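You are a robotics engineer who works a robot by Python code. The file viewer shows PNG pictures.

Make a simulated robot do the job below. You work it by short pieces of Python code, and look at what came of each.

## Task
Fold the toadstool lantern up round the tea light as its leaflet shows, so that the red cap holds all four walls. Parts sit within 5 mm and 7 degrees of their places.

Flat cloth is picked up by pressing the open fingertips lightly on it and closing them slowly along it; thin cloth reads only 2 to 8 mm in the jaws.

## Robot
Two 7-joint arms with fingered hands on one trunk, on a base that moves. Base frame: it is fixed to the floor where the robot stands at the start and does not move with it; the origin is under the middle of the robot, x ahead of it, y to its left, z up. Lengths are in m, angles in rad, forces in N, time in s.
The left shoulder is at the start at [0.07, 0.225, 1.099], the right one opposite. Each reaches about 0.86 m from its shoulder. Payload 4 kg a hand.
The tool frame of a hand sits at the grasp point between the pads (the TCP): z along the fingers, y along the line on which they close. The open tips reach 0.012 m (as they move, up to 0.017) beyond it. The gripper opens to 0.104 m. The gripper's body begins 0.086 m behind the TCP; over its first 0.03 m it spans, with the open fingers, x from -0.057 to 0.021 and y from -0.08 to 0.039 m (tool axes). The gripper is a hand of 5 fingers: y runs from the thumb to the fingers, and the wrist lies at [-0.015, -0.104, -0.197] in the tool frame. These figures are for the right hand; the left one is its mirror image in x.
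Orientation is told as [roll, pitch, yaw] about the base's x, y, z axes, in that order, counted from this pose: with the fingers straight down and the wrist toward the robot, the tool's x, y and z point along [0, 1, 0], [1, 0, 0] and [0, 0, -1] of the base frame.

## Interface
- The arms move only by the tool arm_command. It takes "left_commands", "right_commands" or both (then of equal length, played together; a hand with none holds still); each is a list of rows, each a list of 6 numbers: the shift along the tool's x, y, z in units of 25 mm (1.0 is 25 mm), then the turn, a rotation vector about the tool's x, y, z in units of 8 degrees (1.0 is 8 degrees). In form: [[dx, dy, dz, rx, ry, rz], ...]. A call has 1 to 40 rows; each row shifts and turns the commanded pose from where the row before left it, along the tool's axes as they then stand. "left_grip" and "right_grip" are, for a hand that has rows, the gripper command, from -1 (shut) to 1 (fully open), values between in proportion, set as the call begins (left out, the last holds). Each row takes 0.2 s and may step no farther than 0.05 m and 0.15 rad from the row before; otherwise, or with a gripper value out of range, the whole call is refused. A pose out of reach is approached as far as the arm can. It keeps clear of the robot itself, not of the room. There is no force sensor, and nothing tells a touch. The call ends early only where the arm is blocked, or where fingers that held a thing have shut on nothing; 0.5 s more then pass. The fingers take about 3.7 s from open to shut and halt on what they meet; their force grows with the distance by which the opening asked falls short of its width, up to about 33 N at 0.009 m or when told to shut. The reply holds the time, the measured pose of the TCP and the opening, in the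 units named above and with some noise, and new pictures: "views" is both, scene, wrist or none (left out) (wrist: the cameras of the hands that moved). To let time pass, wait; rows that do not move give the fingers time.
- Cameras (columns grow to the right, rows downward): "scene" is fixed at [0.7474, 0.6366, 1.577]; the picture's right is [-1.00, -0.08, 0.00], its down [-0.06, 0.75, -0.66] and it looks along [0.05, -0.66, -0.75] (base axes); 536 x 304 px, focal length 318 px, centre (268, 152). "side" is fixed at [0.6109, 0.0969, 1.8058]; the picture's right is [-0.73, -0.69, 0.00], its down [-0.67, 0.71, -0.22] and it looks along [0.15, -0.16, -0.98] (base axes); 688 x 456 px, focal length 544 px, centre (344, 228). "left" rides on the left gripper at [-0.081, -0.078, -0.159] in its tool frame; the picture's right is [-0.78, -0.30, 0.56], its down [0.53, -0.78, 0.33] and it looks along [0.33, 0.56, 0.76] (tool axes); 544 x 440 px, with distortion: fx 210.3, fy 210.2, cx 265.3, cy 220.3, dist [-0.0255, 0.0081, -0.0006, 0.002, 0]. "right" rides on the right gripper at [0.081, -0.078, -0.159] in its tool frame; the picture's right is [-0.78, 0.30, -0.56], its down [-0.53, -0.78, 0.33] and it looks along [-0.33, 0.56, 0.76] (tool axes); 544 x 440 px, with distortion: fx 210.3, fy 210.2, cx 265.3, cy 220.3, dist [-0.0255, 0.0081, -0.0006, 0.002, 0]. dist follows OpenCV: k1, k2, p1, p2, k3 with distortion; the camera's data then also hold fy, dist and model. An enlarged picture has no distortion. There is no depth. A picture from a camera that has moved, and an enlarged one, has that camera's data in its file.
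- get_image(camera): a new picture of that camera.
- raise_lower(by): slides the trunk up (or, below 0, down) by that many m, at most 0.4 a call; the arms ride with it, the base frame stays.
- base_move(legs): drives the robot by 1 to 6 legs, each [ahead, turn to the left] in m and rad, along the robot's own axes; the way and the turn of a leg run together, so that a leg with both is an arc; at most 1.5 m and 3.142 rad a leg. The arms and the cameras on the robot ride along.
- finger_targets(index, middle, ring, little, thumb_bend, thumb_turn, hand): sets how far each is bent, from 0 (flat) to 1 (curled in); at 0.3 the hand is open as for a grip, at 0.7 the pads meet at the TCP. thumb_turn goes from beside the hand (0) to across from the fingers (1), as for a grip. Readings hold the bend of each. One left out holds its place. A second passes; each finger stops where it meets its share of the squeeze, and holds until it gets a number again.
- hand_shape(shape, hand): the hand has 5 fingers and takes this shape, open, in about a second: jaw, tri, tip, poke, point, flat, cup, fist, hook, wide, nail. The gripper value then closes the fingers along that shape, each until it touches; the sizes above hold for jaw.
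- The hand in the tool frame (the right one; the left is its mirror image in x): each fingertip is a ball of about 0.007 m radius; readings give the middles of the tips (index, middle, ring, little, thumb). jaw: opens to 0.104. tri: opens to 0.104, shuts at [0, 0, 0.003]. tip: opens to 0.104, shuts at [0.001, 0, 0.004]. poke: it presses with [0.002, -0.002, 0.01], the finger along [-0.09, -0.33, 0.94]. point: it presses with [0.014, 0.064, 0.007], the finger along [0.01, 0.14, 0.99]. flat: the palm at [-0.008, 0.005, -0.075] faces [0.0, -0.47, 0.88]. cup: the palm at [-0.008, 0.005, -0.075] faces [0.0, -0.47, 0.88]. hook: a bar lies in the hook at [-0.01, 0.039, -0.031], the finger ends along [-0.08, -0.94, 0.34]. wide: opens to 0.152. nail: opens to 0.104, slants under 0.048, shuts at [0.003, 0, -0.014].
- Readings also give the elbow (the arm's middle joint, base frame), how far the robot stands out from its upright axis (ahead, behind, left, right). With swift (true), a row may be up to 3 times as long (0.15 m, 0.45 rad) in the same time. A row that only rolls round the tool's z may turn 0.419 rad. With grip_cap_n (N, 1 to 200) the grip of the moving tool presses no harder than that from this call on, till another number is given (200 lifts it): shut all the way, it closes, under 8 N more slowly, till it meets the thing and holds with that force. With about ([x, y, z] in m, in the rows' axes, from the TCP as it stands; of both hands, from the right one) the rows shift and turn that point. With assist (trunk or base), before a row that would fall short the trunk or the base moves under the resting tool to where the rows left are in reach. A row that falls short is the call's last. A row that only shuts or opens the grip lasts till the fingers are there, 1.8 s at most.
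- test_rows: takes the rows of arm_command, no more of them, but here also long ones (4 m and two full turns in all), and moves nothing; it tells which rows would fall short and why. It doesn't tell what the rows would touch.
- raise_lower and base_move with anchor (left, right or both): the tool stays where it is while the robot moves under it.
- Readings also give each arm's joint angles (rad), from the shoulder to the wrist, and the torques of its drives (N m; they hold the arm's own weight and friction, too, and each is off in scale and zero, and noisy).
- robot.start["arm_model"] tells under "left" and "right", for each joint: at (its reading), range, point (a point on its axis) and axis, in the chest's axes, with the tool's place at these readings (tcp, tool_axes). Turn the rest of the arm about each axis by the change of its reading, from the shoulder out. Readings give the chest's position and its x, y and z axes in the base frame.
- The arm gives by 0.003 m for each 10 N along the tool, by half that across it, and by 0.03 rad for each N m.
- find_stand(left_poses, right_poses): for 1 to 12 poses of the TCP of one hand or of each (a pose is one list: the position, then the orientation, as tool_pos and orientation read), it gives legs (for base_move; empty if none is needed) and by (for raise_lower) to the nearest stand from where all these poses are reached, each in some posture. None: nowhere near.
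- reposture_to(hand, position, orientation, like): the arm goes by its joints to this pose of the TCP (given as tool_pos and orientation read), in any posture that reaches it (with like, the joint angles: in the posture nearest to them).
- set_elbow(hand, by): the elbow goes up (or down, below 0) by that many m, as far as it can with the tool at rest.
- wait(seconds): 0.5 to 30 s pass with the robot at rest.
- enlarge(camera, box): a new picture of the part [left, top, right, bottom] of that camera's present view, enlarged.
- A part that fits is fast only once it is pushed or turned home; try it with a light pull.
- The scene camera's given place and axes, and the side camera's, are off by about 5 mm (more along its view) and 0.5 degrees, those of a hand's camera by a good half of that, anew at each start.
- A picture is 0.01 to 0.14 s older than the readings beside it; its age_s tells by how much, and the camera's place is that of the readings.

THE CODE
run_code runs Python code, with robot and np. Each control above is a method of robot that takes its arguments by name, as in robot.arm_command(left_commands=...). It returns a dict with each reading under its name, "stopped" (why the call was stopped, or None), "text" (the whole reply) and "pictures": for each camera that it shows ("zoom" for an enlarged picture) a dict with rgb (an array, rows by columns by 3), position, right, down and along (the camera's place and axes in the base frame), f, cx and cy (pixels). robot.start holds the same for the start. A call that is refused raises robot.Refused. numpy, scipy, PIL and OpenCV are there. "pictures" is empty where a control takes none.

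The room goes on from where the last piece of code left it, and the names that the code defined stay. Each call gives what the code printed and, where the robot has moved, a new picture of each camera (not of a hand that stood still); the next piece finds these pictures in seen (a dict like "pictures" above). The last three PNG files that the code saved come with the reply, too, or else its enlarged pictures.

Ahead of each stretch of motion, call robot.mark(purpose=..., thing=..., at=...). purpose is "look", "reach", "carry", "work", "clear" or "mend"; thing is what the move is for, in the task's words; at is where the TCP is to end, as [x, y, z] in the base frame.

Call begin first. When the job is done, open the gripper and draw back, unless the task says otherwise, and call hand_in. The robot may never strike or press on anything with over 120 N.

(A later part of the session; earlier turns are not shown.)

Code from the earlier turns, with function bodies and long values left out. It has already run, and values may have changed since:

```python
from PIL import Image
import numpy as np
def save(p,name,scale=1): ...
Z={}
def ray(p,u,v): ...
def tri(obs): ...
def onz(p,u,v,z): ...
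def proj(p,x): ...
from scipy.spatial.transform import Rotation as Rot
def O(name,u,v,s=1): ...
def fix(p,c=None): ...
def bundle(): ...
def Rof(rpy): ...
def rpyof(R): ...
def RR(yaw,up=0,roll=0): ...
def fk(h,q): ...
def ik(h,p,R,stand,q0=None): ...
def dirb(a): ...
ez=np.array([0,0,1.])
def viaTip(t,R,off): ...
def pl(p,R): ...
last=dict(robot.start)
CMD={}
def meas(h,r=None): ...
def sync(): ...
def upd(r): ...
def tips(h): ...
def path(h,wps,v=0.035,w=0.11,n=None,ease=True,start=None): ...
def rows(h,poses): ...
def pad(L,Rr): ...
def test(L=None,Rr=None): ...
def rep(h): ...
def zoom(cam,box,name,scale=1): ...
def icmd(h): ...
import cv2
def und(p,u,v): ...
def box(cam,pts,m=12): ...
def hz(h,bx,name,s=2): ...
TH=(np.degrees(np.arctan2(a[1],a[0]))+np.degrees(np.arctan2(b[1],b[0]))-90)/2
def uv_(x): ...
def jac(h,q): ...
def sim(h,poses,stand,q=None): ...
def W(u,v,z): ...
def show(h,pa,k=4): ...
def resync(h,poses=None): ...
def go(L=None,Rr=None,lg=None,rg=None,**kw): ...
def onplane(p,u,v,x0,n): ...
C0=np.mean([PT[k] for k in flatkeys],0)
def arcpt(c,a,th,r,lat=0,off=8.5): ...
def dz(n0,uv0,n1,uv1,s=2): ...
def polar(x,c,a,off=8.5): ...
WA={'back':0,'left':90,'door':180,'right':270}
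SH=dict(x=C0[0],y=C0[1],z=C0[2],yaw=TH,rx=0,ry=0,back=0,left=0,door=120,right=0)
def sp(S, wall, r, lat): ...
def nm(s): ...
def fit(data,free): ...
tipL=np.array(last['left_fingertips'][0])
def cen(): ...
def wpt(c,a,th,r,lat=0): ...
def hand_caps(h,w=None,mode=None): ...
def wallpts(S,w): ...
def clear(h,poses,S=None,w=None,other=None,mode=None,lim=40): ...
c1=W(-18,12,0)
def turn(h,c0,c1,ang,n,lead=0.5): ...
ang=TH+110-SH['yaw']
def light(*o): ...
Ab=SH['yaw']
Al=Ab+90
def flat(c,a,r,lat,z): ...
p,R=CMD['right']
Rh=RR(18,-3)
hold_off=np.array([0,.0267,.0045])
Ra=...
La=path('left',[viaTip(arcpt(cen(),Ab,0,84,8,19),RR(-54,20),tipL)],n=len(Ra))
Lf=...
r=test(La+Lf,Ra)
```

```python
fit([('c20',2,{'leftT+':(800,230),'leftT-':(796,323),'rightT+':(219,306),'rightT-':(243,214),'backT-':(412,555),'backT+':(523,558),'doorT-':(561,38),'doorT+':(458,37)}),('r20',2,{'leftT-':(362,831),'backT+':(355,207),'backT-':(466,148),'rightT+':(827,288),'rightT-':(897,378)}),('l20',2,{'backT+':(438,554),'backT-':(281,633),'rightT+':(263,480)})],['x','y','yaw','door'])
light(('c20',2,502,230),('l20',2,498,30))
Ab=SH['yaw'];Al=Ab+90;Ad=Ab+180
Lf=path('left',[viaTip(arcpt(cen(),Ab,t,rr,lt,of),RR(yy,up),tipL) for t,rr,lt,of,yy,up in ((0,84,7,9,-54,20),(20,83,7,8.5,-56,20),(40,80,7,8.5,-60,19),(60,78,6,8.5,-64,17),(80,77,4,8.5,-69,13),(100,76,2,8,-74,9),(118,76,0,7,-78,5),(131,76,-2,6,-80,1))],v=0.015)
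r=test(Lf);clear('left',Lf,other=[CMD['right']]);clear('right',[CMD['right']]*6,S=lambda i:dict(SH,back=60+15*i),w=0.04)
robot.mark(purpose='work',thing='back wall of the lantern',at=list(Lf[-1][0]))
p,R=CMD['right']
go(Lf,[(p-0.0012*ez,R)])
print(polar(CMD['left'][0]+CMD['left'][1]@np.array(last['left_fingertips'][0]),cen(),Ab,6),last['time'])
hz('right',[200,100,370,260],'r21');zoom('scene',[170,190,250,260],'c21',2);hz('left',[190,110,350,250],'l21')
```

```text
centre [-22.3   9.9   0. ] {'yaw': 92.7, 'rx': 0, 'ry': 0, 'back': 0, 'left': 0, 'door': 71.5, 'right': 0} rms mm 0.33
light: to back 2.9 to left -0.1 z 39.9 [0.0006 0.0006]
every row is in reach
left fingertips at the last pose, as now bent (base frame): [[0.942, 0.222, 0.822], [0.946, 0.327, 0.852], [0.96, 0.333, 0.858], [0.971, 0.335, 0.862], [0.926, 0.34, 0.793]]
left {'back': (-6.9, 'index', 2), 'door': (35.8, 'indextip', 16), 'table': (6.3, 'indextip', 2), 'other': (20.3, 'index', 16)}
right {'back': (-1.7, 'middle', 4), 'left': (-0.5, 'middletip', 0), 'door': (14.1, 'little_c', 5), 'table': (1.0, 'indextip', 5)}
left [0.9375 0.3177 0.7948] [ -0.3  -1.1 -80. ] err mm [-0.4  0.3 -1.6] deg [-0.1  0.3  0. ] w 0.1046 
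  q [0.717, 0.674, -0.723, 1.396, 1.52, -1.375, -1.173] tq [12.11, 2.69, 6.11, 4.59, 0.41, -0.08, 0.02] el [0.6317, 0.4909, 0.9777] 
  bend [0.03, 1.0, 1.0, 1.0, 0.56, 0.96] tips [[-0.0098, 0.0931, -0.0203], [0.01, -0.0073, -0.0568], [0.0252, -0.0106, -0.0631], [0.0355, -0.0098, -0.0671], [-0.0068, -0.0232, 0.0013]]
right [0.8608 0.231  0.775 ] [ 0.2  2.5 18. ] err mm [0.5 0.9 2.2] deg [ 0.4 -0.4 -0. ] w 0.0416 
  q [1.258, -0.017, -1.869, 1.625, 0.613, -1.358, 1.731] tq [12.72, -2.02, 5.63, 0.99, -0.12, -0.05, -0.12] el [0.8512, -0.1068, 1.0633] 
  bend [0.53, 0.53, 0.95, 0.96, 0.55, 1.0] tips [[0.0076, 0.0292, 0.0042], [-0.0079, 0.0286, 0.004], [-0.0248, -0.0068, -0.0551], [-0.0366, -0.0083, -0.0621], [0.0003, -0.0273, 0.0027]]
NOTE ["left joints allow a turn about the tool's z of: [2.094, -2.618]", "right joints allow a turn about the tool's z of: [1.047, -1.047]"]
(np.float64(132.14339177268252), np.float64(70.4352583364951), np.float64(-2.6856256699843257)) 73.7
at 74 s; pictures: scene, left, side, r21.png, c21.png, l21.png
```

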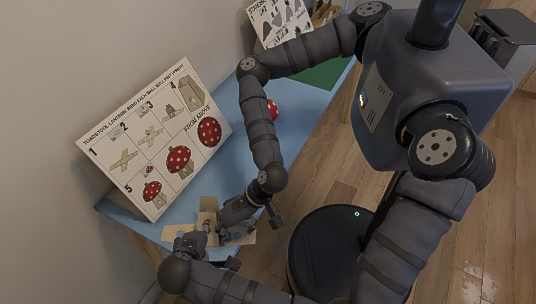

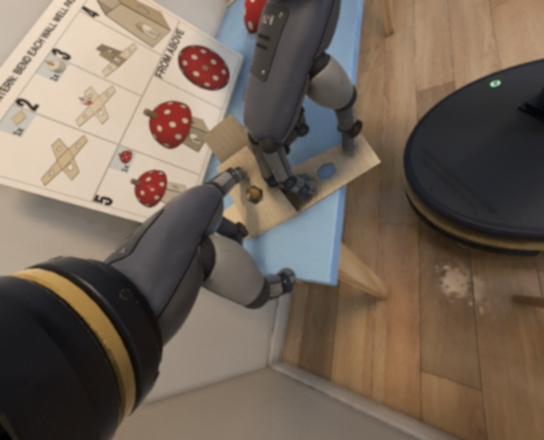

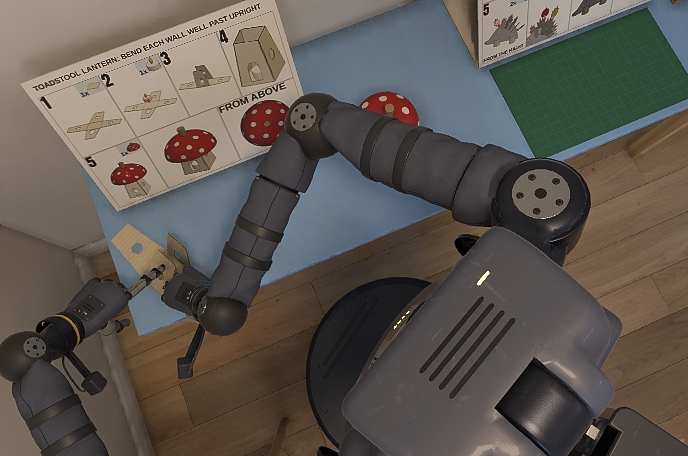

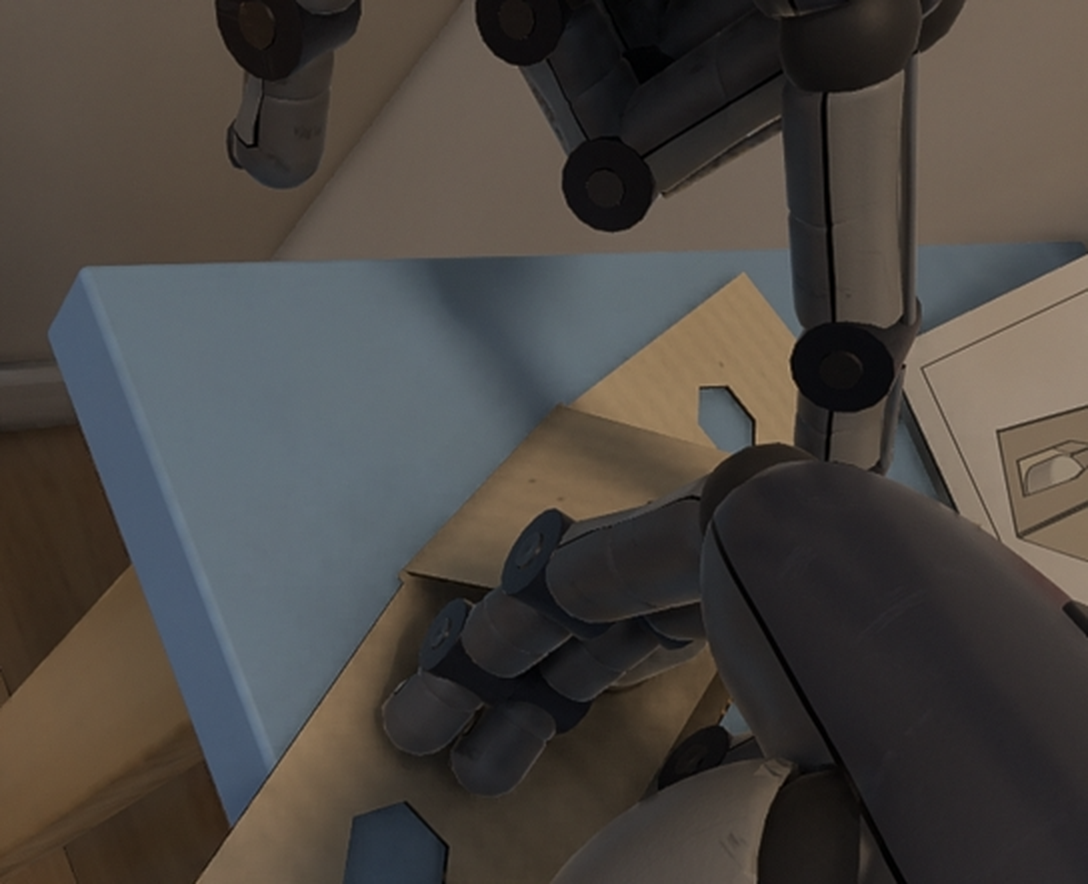

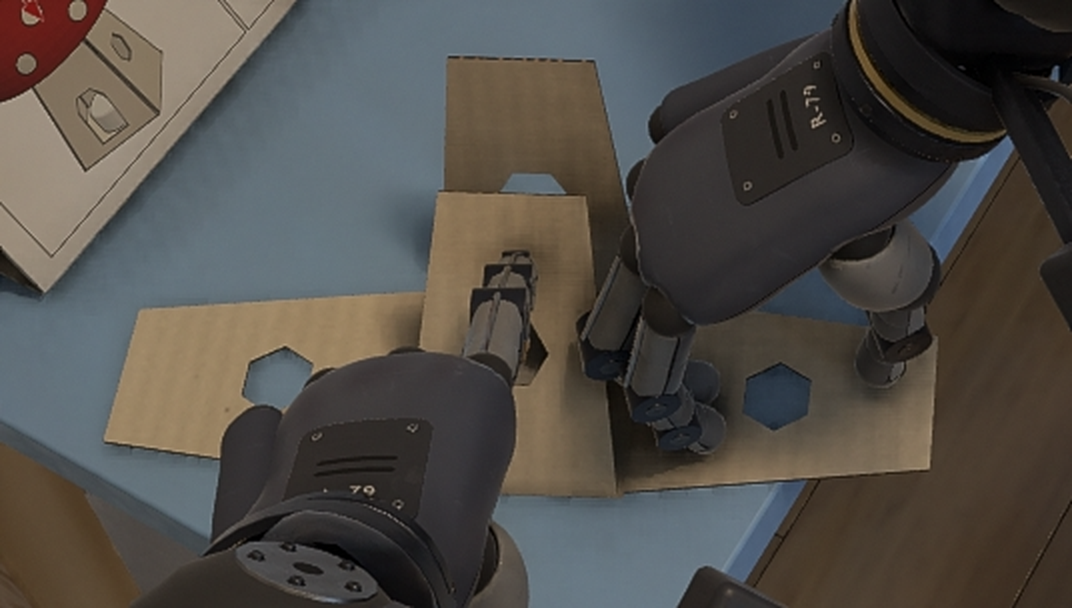

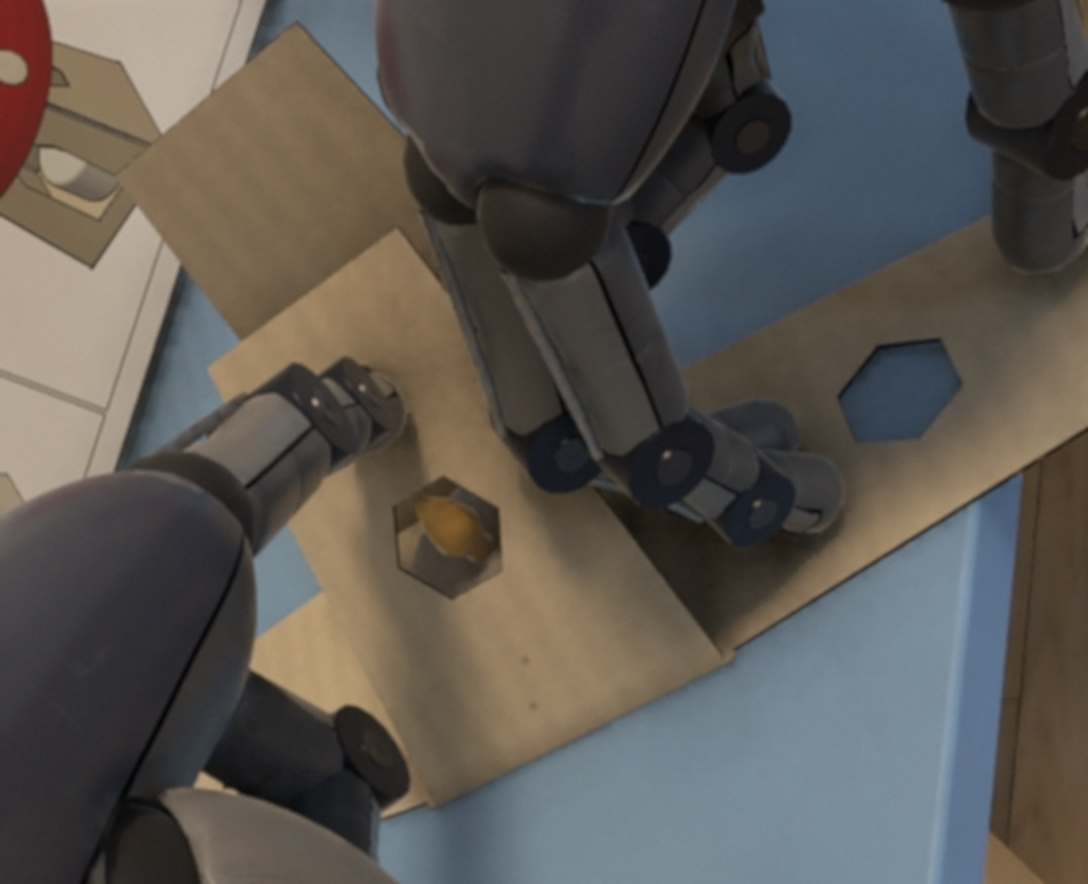

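```python
fit([('c21',2,{'leftT-':(929,468),'rightT+':(104,441),'rightT-':(139,310),'backT-':(437,193),'backT+':(586,196),'doorT-':(595,60),'doorT+':(447,57),'backB+':(618,496)}),('r21',2,{'backB+':(403,572),'backB-':(558,404),'rightT+':(743,273)}),('l21',2,{'backT+':(398,228),'backT-':(208,369),'backB+':(729,660),'backB-':(433,807),'doorT-':(298,21),'doorT+':(116,179)})],['x','y','yaw','door','back'])
q=fix(Z['l21']);x=onz(q,416/2,500/2,C0[2]+0.0395);d=(x-cen())*1000;print(d@dirb(SH['yaw']),d@dirb(SH['yaw']+90))
hz('left',[225,170,285,220],'l22')
```

```text
centre [-17.5  14.9   0. ] {'yaw': 92.4, 'rx': 0, 'ry': 0, 'back': 133.1, 'left': 0, 'door': 71.3, 'right': 0} rms mm 0.35
-3.2833012603314637 -0.4271755117197664
at 74 s; pictures: l22.png
```

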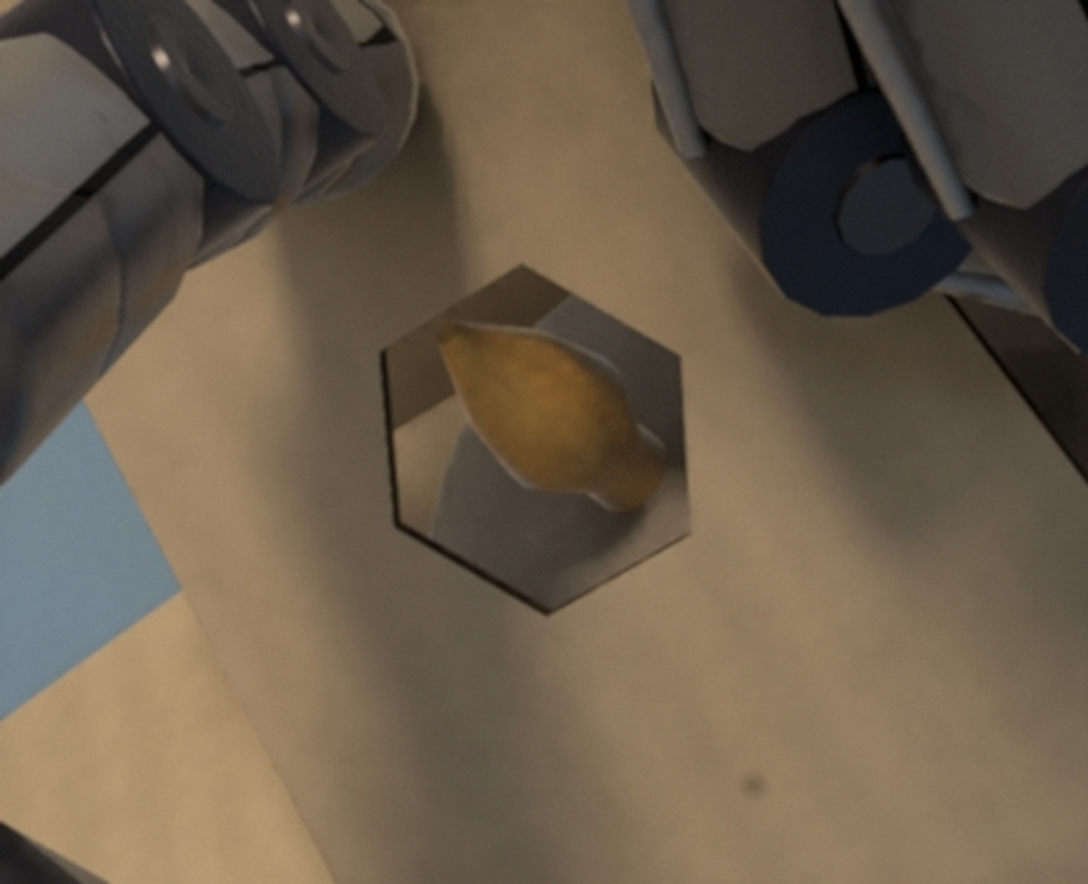

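```python
Ab=SH['yaw'];Al=Ab+90;Ad=Ab+180
tipL=np.array(last['left_fingertips'][0])
th,r0,lat=polar(CMD['left'][0]+CMD['left'][1]@tipL,cen(),Ab,6);print(th,r0,lat)
La=path('left',[viaTip(arcpt(cen(),Ab,t,r0+dr,lat,of),RR(yy,up),tipL) for t,dr,of,yy,up in ((116,1,7,-78,4),(98,3,8,-74,7),(80,5,8.5,-68,10),(58,8,8.5,-62,12))],v=0.018)
robot.mark(purpose='clear',thing='back wall of the lantern',at=list(La[-1][0]))
clear('left',La,other=[CMD['right']])
go(La)
hz('right',[170,60,370,260],'r23');zoom('scene',[170,190,255,270],'c23',2);hz('left',[180,80,350,240],'l23')
```

```text
133.58409047548446 71.94580474605756 3.723727249422077
left {'back': (11.4, 'indextip', 0), 'table': (32.4, 'thumbtip', 0), 'other': (22.2, 'index', 0)}
left [0.906  0.402  0.7846] [ -0.2 -11.9 -61.9] err mm [-2.2  1.6 -1.5] deg [0.  0.3 0.1] w 0.1077 
  q [0.422, 0.873, -0.473, 1.438, 1.731, -1.166, -1.229] tq [9.36, 6.16, 6.76, 4.74, 0.56, 0.14, 0.03] el [0.5419, 0.5302, 0.9752] 
  bend [0.0, 1.0, 1.0, 1.0, 0.55, 0.96] tips [[-0.0108, 0.0958, -0.0245], [0.01, -0.0073, -0.0568], [0.0252, -0.0106, -0.0631], [0.0355, -0.0098, -0.0671], [-0.0068, -0.0232, 0.0013]]
NOTE ["left joints allow a turn about the tool's z of: [2.094, -2.618]"]
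at 76 s; pictures: scene, right, left, side, r23.png, c23.png, l23.png
```

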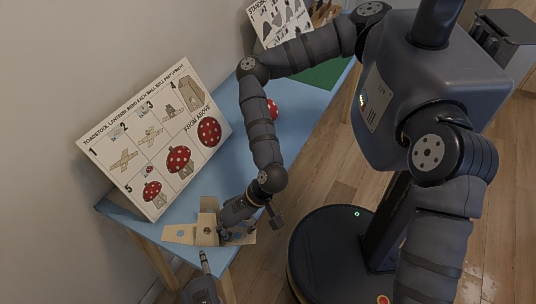

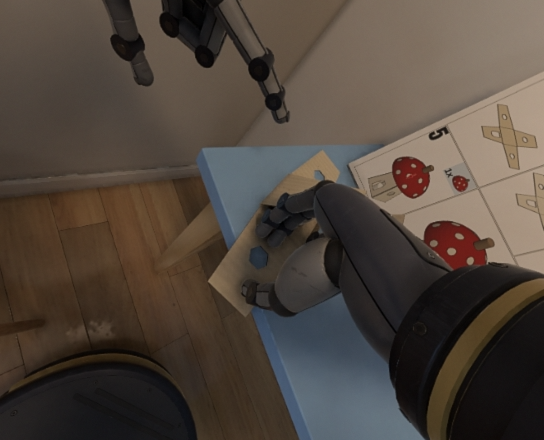

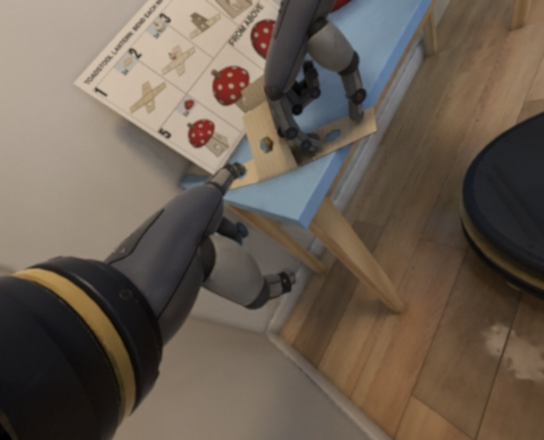

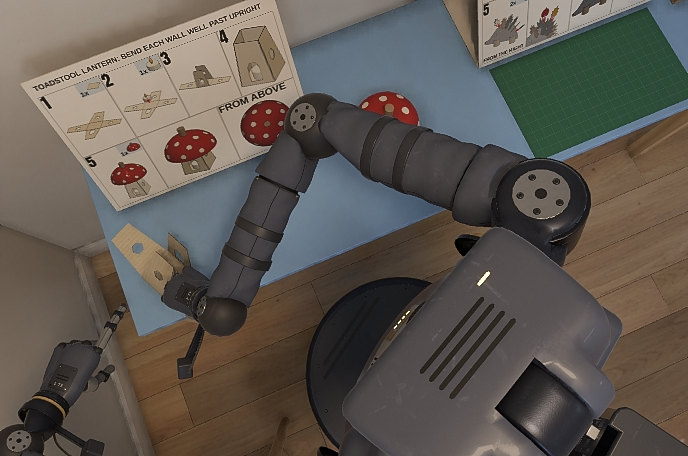

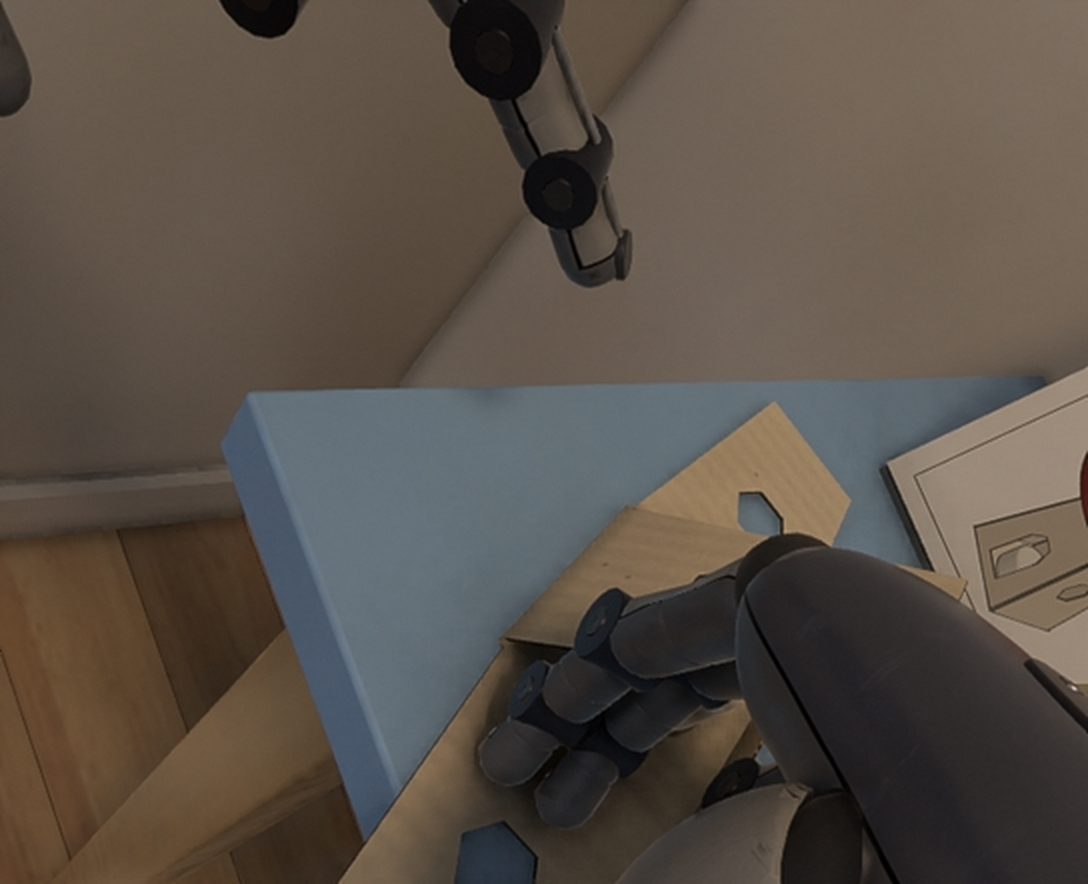

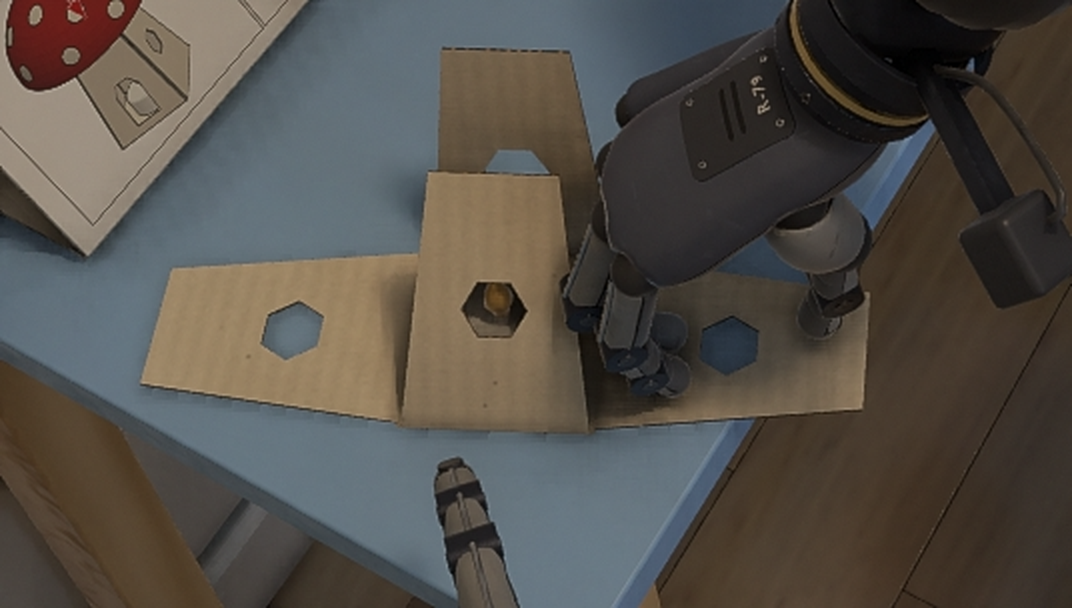

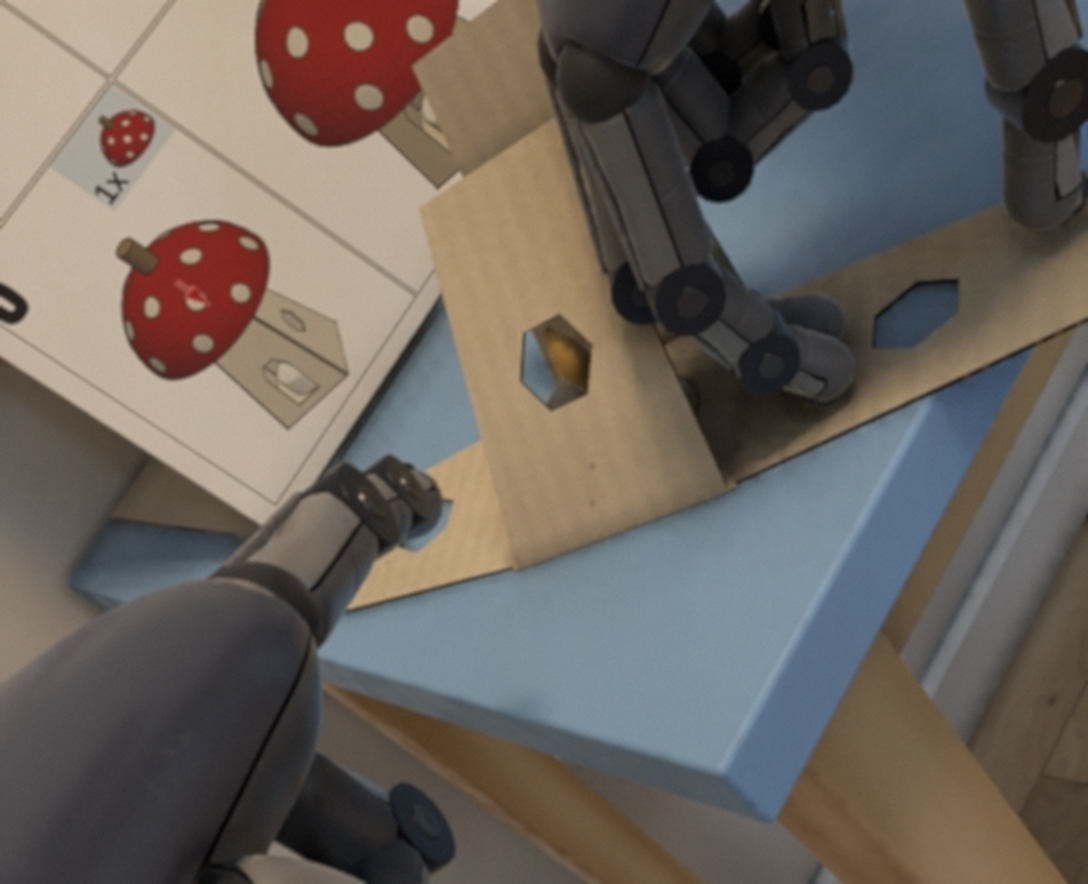

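```python
fit([('c23',2,{'leftT-':(863,408),'rightT+':(140,383),'rightT-':(172,268),'backT-':(428,171),'backT+':(559,176),'doorT-':(570,51),'doorT+':(442,48),'backB+':(590,433),'backB-':(402,427)}),('r23',2,{'backB+':(503,636),'backB-':(626,506),'rightT+':(774,402),'rightT-':(851,500),'backT-':(967,580)}),('l23',2,{'backT-':(421,207),'backB+':(728,491),'backB-':(518,570),'doorT+':(412,66)})],['x','y','yaw','door','back'])
light(('c23',2,497,298),('l23',2,565,352))
```

```text
centre [-17.7  14.    0. ] {'yaw': 92.3, 'rx': 0, 'ry': 0, 'back': 129.6, 'left': 0, 'door': 71.4, 'right': 0} rms mm 0.5
light: to back 2.0 to left 0.7 z 34.8 [0.0006 0.0006]
at 76 s; pictures: none, as the robot has not moved
```

```python
Ab=SH['yaw'];Al=Ab+90;Ad=Ab+180
tipL=np.array(last['left_fingertips'][0])
def foldpath(a,spec,v=0.018,start=None): return path('left',[viaTip(arcpt(cen(),a,t,rr,lt,of),RR(yy,up),tipL) for t,rr,lt,of,yy,up in spec],v=v,start=start)
L1=foldpath(Ab,((95,76,0,8,-73,8),(120,77,-1,7,-79,4),(132.5,77,-2,6,-80,1)),0.022)
p,R=CMD['right'];t=np.array(last['right_fingertips']);ho=(t[0]+t[1])/2;piv=p+R@ho
R1=[CMD['right']]*len(L1)+[viaTip(piv-dirb(18)*0.0013*k-0.0003*k*ez,RR(18,-3+11*k),ho) for k in (.2,.5,.8,1)]
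L2=foldpath(Ab,((116,78,-2,7,-79,4),(98,79,-2,8,-76,7),(80,80,-2,8.5,-70,10),(60,82,-2,8.5,-64,12)),0.016,start=L1[-1])
LL=L1+[L1[-1]]*4+L2
r=test(LL,R1);clear('left',LL,other=R1);clear('right',R1[-4:],w=0.042)
robot.mark(purpose='mend',thing='back wall of the lantern',at=list(L1[-1][0]))
if 'every row is in reach' in r['text']:
    upd(robot.finger_targets(thumb_bend=0.33,hand='right'));rep('right')
    go(L1+[L1[-1]]*4,R1)
    zoom('scene',[170,190,255,270],'c24',2);hz('left',[190,110,380,250],'l24')
```

```text
every row is in reach
left fingertips at the last pose, as now bent (base frame): [[0.945, 0.318, 0.828], [0.916, 0.423, 0.838], [0.928, 0.434, 0.843], [0.937, 0.439, 0.847], [0.899, 0.42, 0.777]]
right fingertips at the last pose, as now bent (base frame): [[0.881, 0.246, 0.767], [0.886, 0.229, 0.767], [0.852, 0.2, 0.821], [0.854, 0.188, 0.827], [0.832, 0.22, 0.76]]
left {'back': (-3.7, 'indextip', 5), 'door': (34.1, 'indextip', 5), 'table': (28.1, 'thumbtip', 9), 'other': (26.3, 'index', 5)}
right {'back': (5.7, 'middle', 0), 'left': (-4.9, 'thumbtip', 2), 'door': (19.5, 'little_c', 0), 'table': (-0.3, 'indextip', 0)}
right [0.8604 0.2314 0.7751] [ 0.2  2.5 18.2] err mm [0.1 1.3 2.3] deg [ 0.3 -0.4  0.2] w 0.0687 
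  q [1.258, -0.019, -1.869, 1.623, 0.616, -1.356, 1.724] tq [12.72, -0.9, 5.15, 1.01, 0.03, -0.31, -0.14] el [0.854, -0.1023, 1.0611] 
  bend [0.54, 0.55, 0.95, 0.96, 0.33, 1.0] tips [[0.0085, 0.0281, 0.0035], [-0.0074, 0.0264, 0.0041], [-0.0248, -0.0068, -0.0551], [-0.0366, -0.0083, -0.0621], [-0.0053, -0.0551, 0.0032]]
left [0.9424 0.3174 0.7962] [  0.   -1.1 -79.8] err mm [-1.2  0.1 -0.5] deg [-0.1 -0.   0.2] w 0.1077 
  q [0.724, 0.654, -0.71, 1.375, 1.504, -1.384, -1.182] tq [12.39, 3.08, 6.26, 4.51, 0.45, 0.05, -0.05] el [0.6372, 0.4862, 0.9766] 
  bend [0.0, 1.0, 1.0, 1.0, 0.56, 0.96] tips [[-0.0108, 0.0958, -0.0245], [0.01, -0.0073, -0.0568], [0.0252, -0.0106, -0.0631], [0.0355, -0.0098, -0.0671], [-0.0068, -0.0232, 0.0013]]
right [0.8598 0.2299 0.7697] [ 0.1 -8.3 18.4] err mm [1.3 0.4 2.3] deg [ 0.1 -0.2  0.5] w 0.0689 
  q [1.182, -0.016, -1.913, 1.688, 0.337, -1.454, 1.824] tq [12.19, -1.11, 5.45, 1.67, -0.27, -0.31, -0.05] el [0.8398, -0.1039, 1.0383] 
  bend [0.54, 0.55, 0.95, 0.96, 0.33, 1.0] tips [[0.0086, 0.0268, 0.0043], [-0.0081, 0.0265, 0.0037], [-0.0248, -0.0068, -0.0551], [-0.0366, -0.0083, -0.0621], [-0.005, -0.0556, 0.0017]]
NOTE ["left joints allow a turn about the tool's z of: [2.094, -2.618]", "right joints allow a turn about the tool's z of: [1.047, -1.571]"]
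at 79 s; pictures: scene, right, left, side, c24.png, l24.png
```

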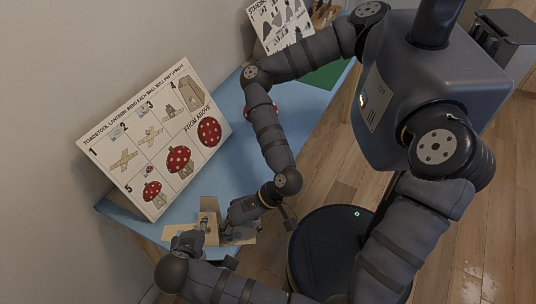

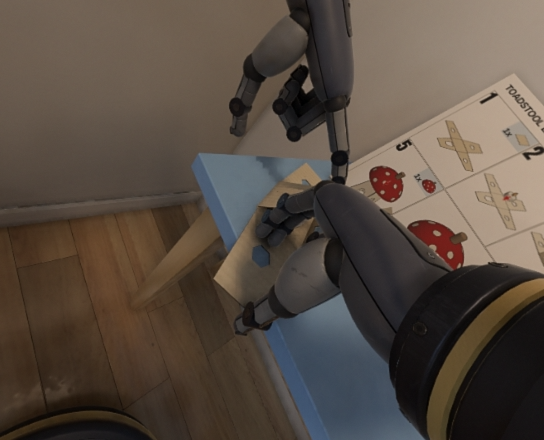

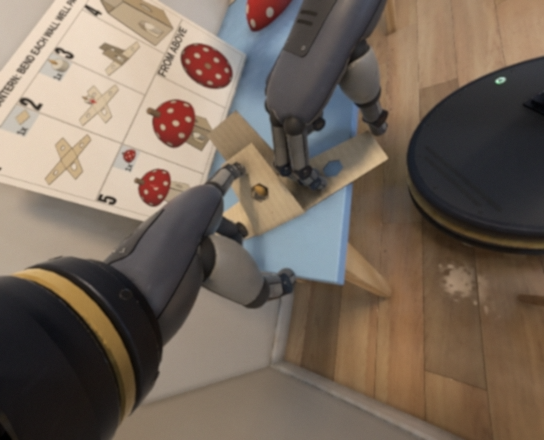

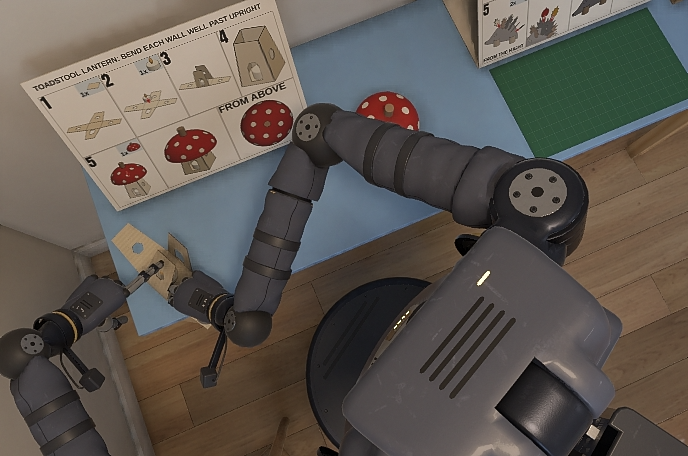

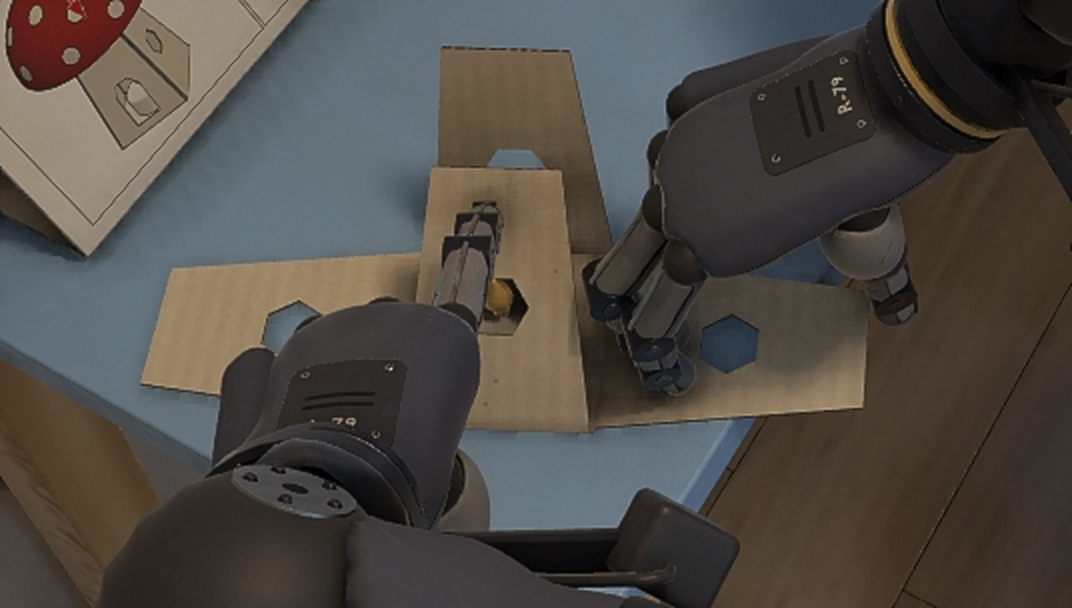

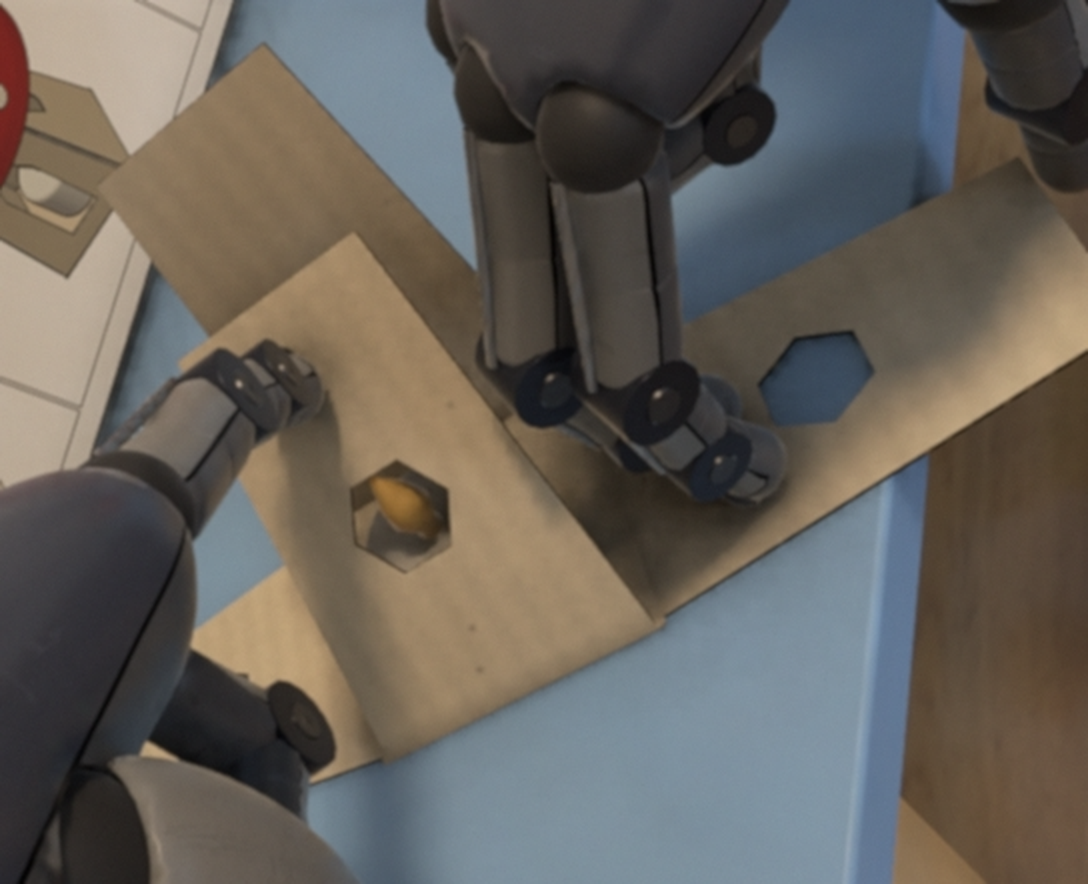

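```python
fit([('c24',2,{'leftT-':(863,407),'rightT+':(140,383),'rightT-':(172,268),'backT-':(431,167),'backT+':(561,170),'doorT-':(569,50),'doorT+':(441,47),'backB+':(590,431)}),('l24',2,{'backT+':(355,232),'backT-':(177,364),'backB+':(658,627),'backB-':(386,763),'doorT+':(95,189),'doorT-':(266,42),'leftT+':(1018,157)})],['x','y','yaw','door','back'])
light(('c24',2,495,279),('l24',2,375,478))
L2=foldpath(Ab,((135,77,-2,6,-80,1),),0.004)
L2+=foldpath(Ab,((116,78,-2,7,-79,4),(98,79,-2,8,-76,7),(80,80,-2,8.5,-70,10),(62,82,-2,8.5,-64,12)),0.016,start=L2[-1])
robot.mark(purpose='clear',thing='back wall of the lantern',at=list(L2[-1][0]))
go(L2)
hz('right',[170,60,370,260],'r25');zoom('scene',[170,190,255,270],'c25',2);hz('left',[180,80,350,240],'l25')
```

```text
centre [-17.3  13.6   0. ] {'yaw': 92.4, 'rx': 0, 'ry': 0, 'back': 132.1, 'left': 0, 'door': 71.4, 'right': 0} rms mm 0.38
light: to back -1.7 to left 0.4 z 40.9 [0.0005 0.0005]
left [0.9157 0.3997 0.7858] [ -0.  -12.1 -63.9] err mm [-1.2  0.7 -0.8] deg [-0.1 -0.1  0.1] w 0.1077 
  q [0.478, 0.845, -0.499, 1.386, 1.738, -1.204, -1.267] tq [10.12, 5.47, 6.39, 4.49, 0.54, -0.04, -0.01] el [0.5571, 0.5226, 0.973] 
  bend [0.0, 1.0, 1.0, 1.0, 0.56, 0.96] tips [[-0.0118, 0.0962, -0.0253], [0.01, -0.0073, -0.0568], [0.0252, -0.0106, -0.0631], [0.0355, -0.0098, -0.0671], [-0.0068, -0.0232, 0.0013]]
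NOTE ["left joints allow a turn about the tool's z of: [2.094, -2.793]"]
at 82 s; pictures: scene, left, side, r25.png, c25.png, l25.png
```

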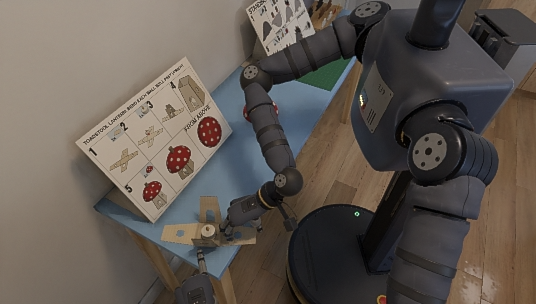

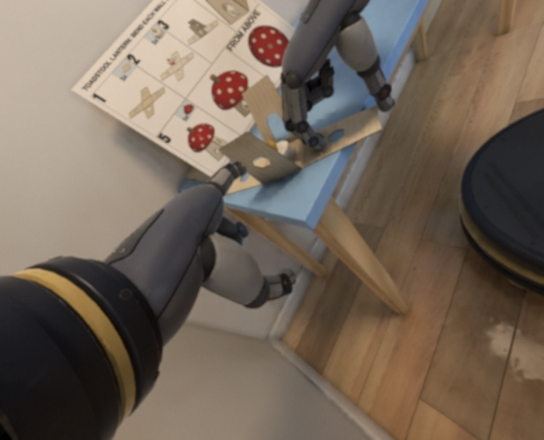

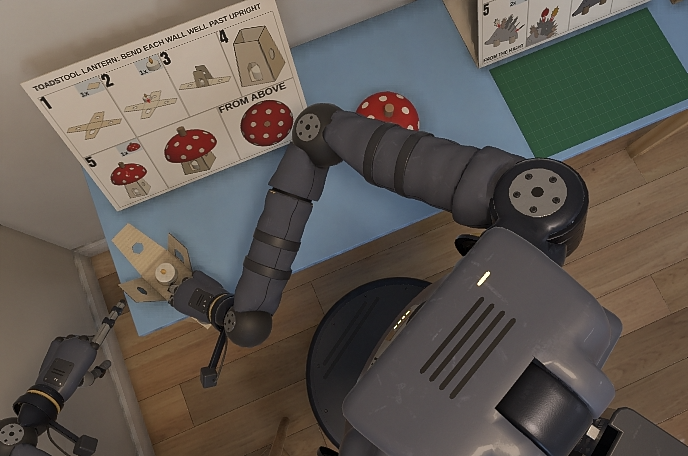

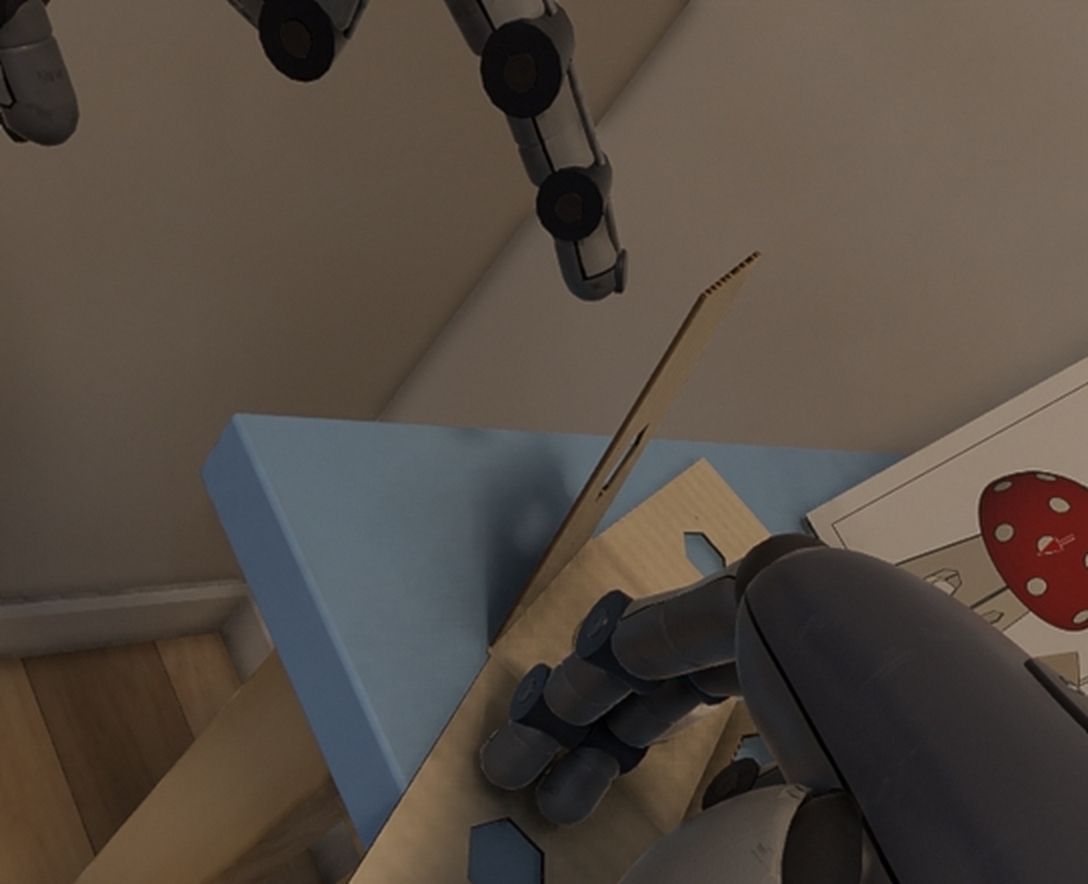

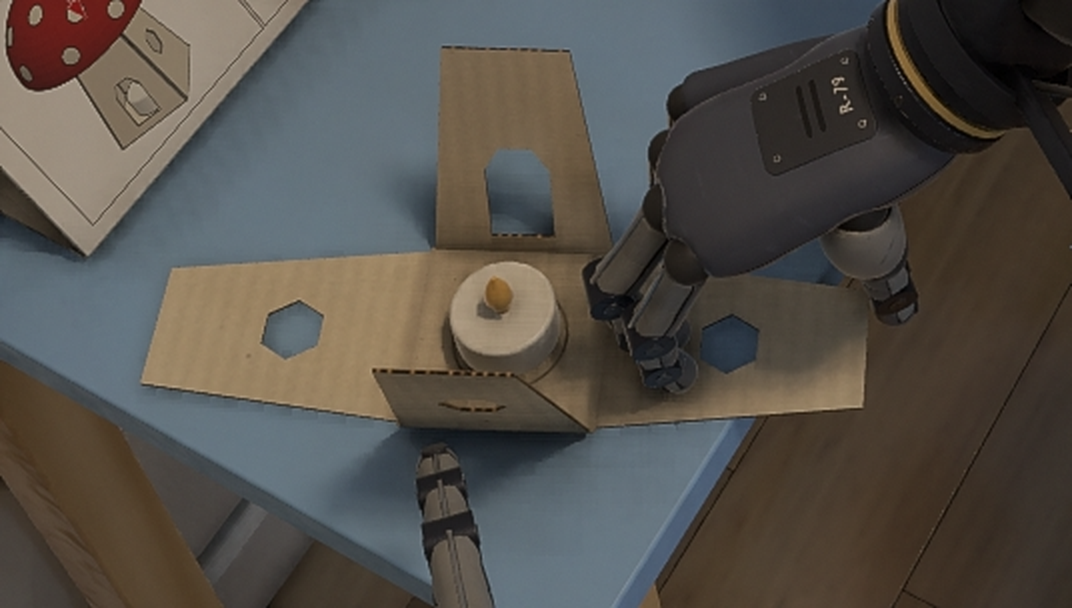

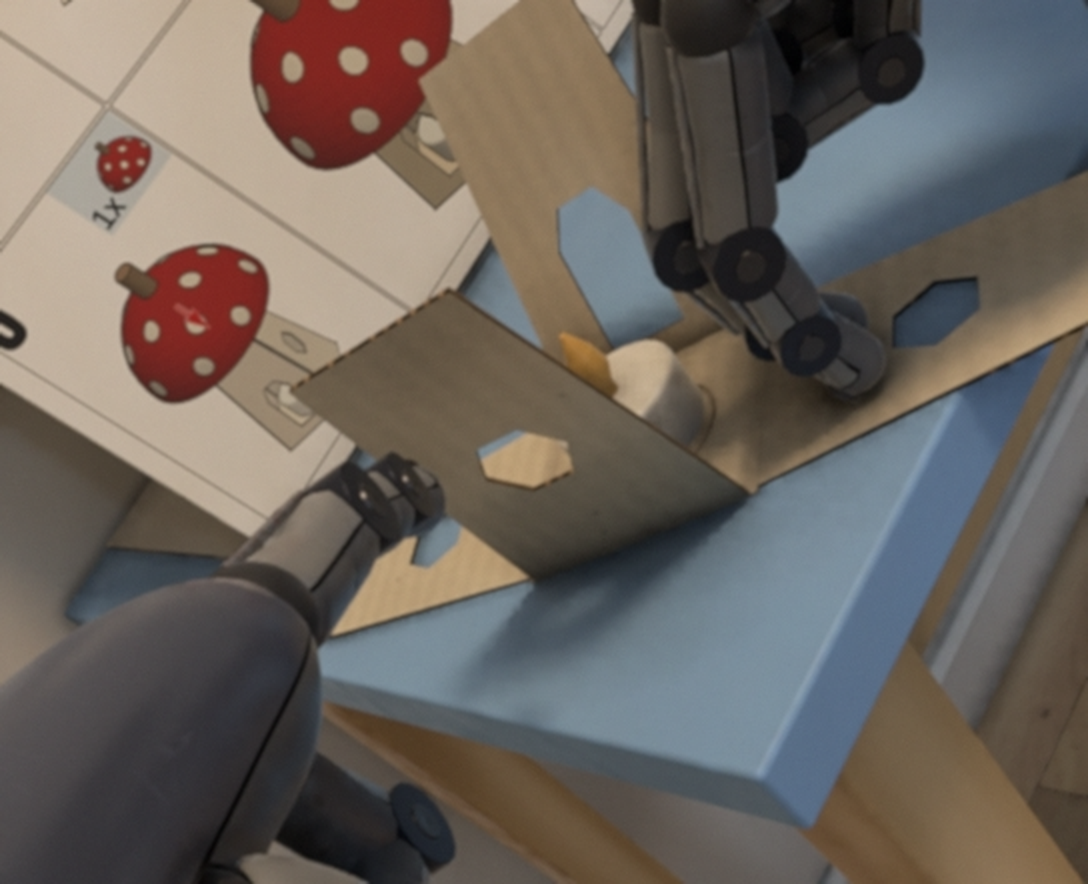

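```python
fit([('c25',2,{'leftT-':(863,407),'rightT+':(141,383),'rightT-':(172,268),'backT-':(373,370),'backT+':(513,374),'doorT-':(569,50),'doorT+':(441,47),'backB+':(589,431)}),('l25',2,{'backT+':(450,291),'backT-':(296,386),'backB+':(750,493),'backB-':(534,580),'doorT+':(419,80)}),('r25',2,{'backT+':(702,294),'backT-':(758,253),'rightT+':(702,458)})],['x','y','yaw','door','back'])
light(('c25',2,495,277),('l25',2,561,335))
def overlay(name,s,lightoff=(0,0),extra=()):
    q=fix(Z[name]);im=np.array(Image.open(name+'.png'))
    P=lambda x:tuple(int(round(a*s*16)) for a in proj(q,x))
    for w in WA:
        c=[sp(SH,*nm(w+k)) for k in('B-','B+','T+','T-')]
        for a,b in zip(c,c[1:]+c[:1]): cv2.line(im,P(a),P(b),(0,255,0),1,cv2.LINE_AA,4)
    lc=cen()+(lightoff[0]*dirb(SH['yaw'])+lightoff[1]*dirb(SH['yaw']+90))/1000
    for c,rad,col in [(cen(),.021,(0,255,255)),(lc+.0155*ez,.019,(255,0,0)),(lc+.039*ez,.0005,(255,0,0))]+list(extra):
        for a in range(0,360,10): cv2.line(im,P(c+rad*dirb(a)),P(c+rad*dirb(a+10)),col,1,cv2.LINE_AA,4)
    Image.fromarray(im).save(name+'_o.png')
zoom('side',[115,230,215,305],'s26',1.5);zoom('scene',[185,215,235,248],'c26',2)
overlay('c26',2);overlay('s26',1.5)
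```

```text
centre [-17.3  13.6   0. ] {'yaw': 92.5, 'rx': 0, 'ry': 0, 'back': 75.4, 'left': 0, 'door': 71.5, 'right': 0} rms mm 0.52
light: to back -1.9 to left -0.1 z 41.0 [0. 0.]
at 82 s; pictures: c26.png, c26_o.png, s26_o.png
```

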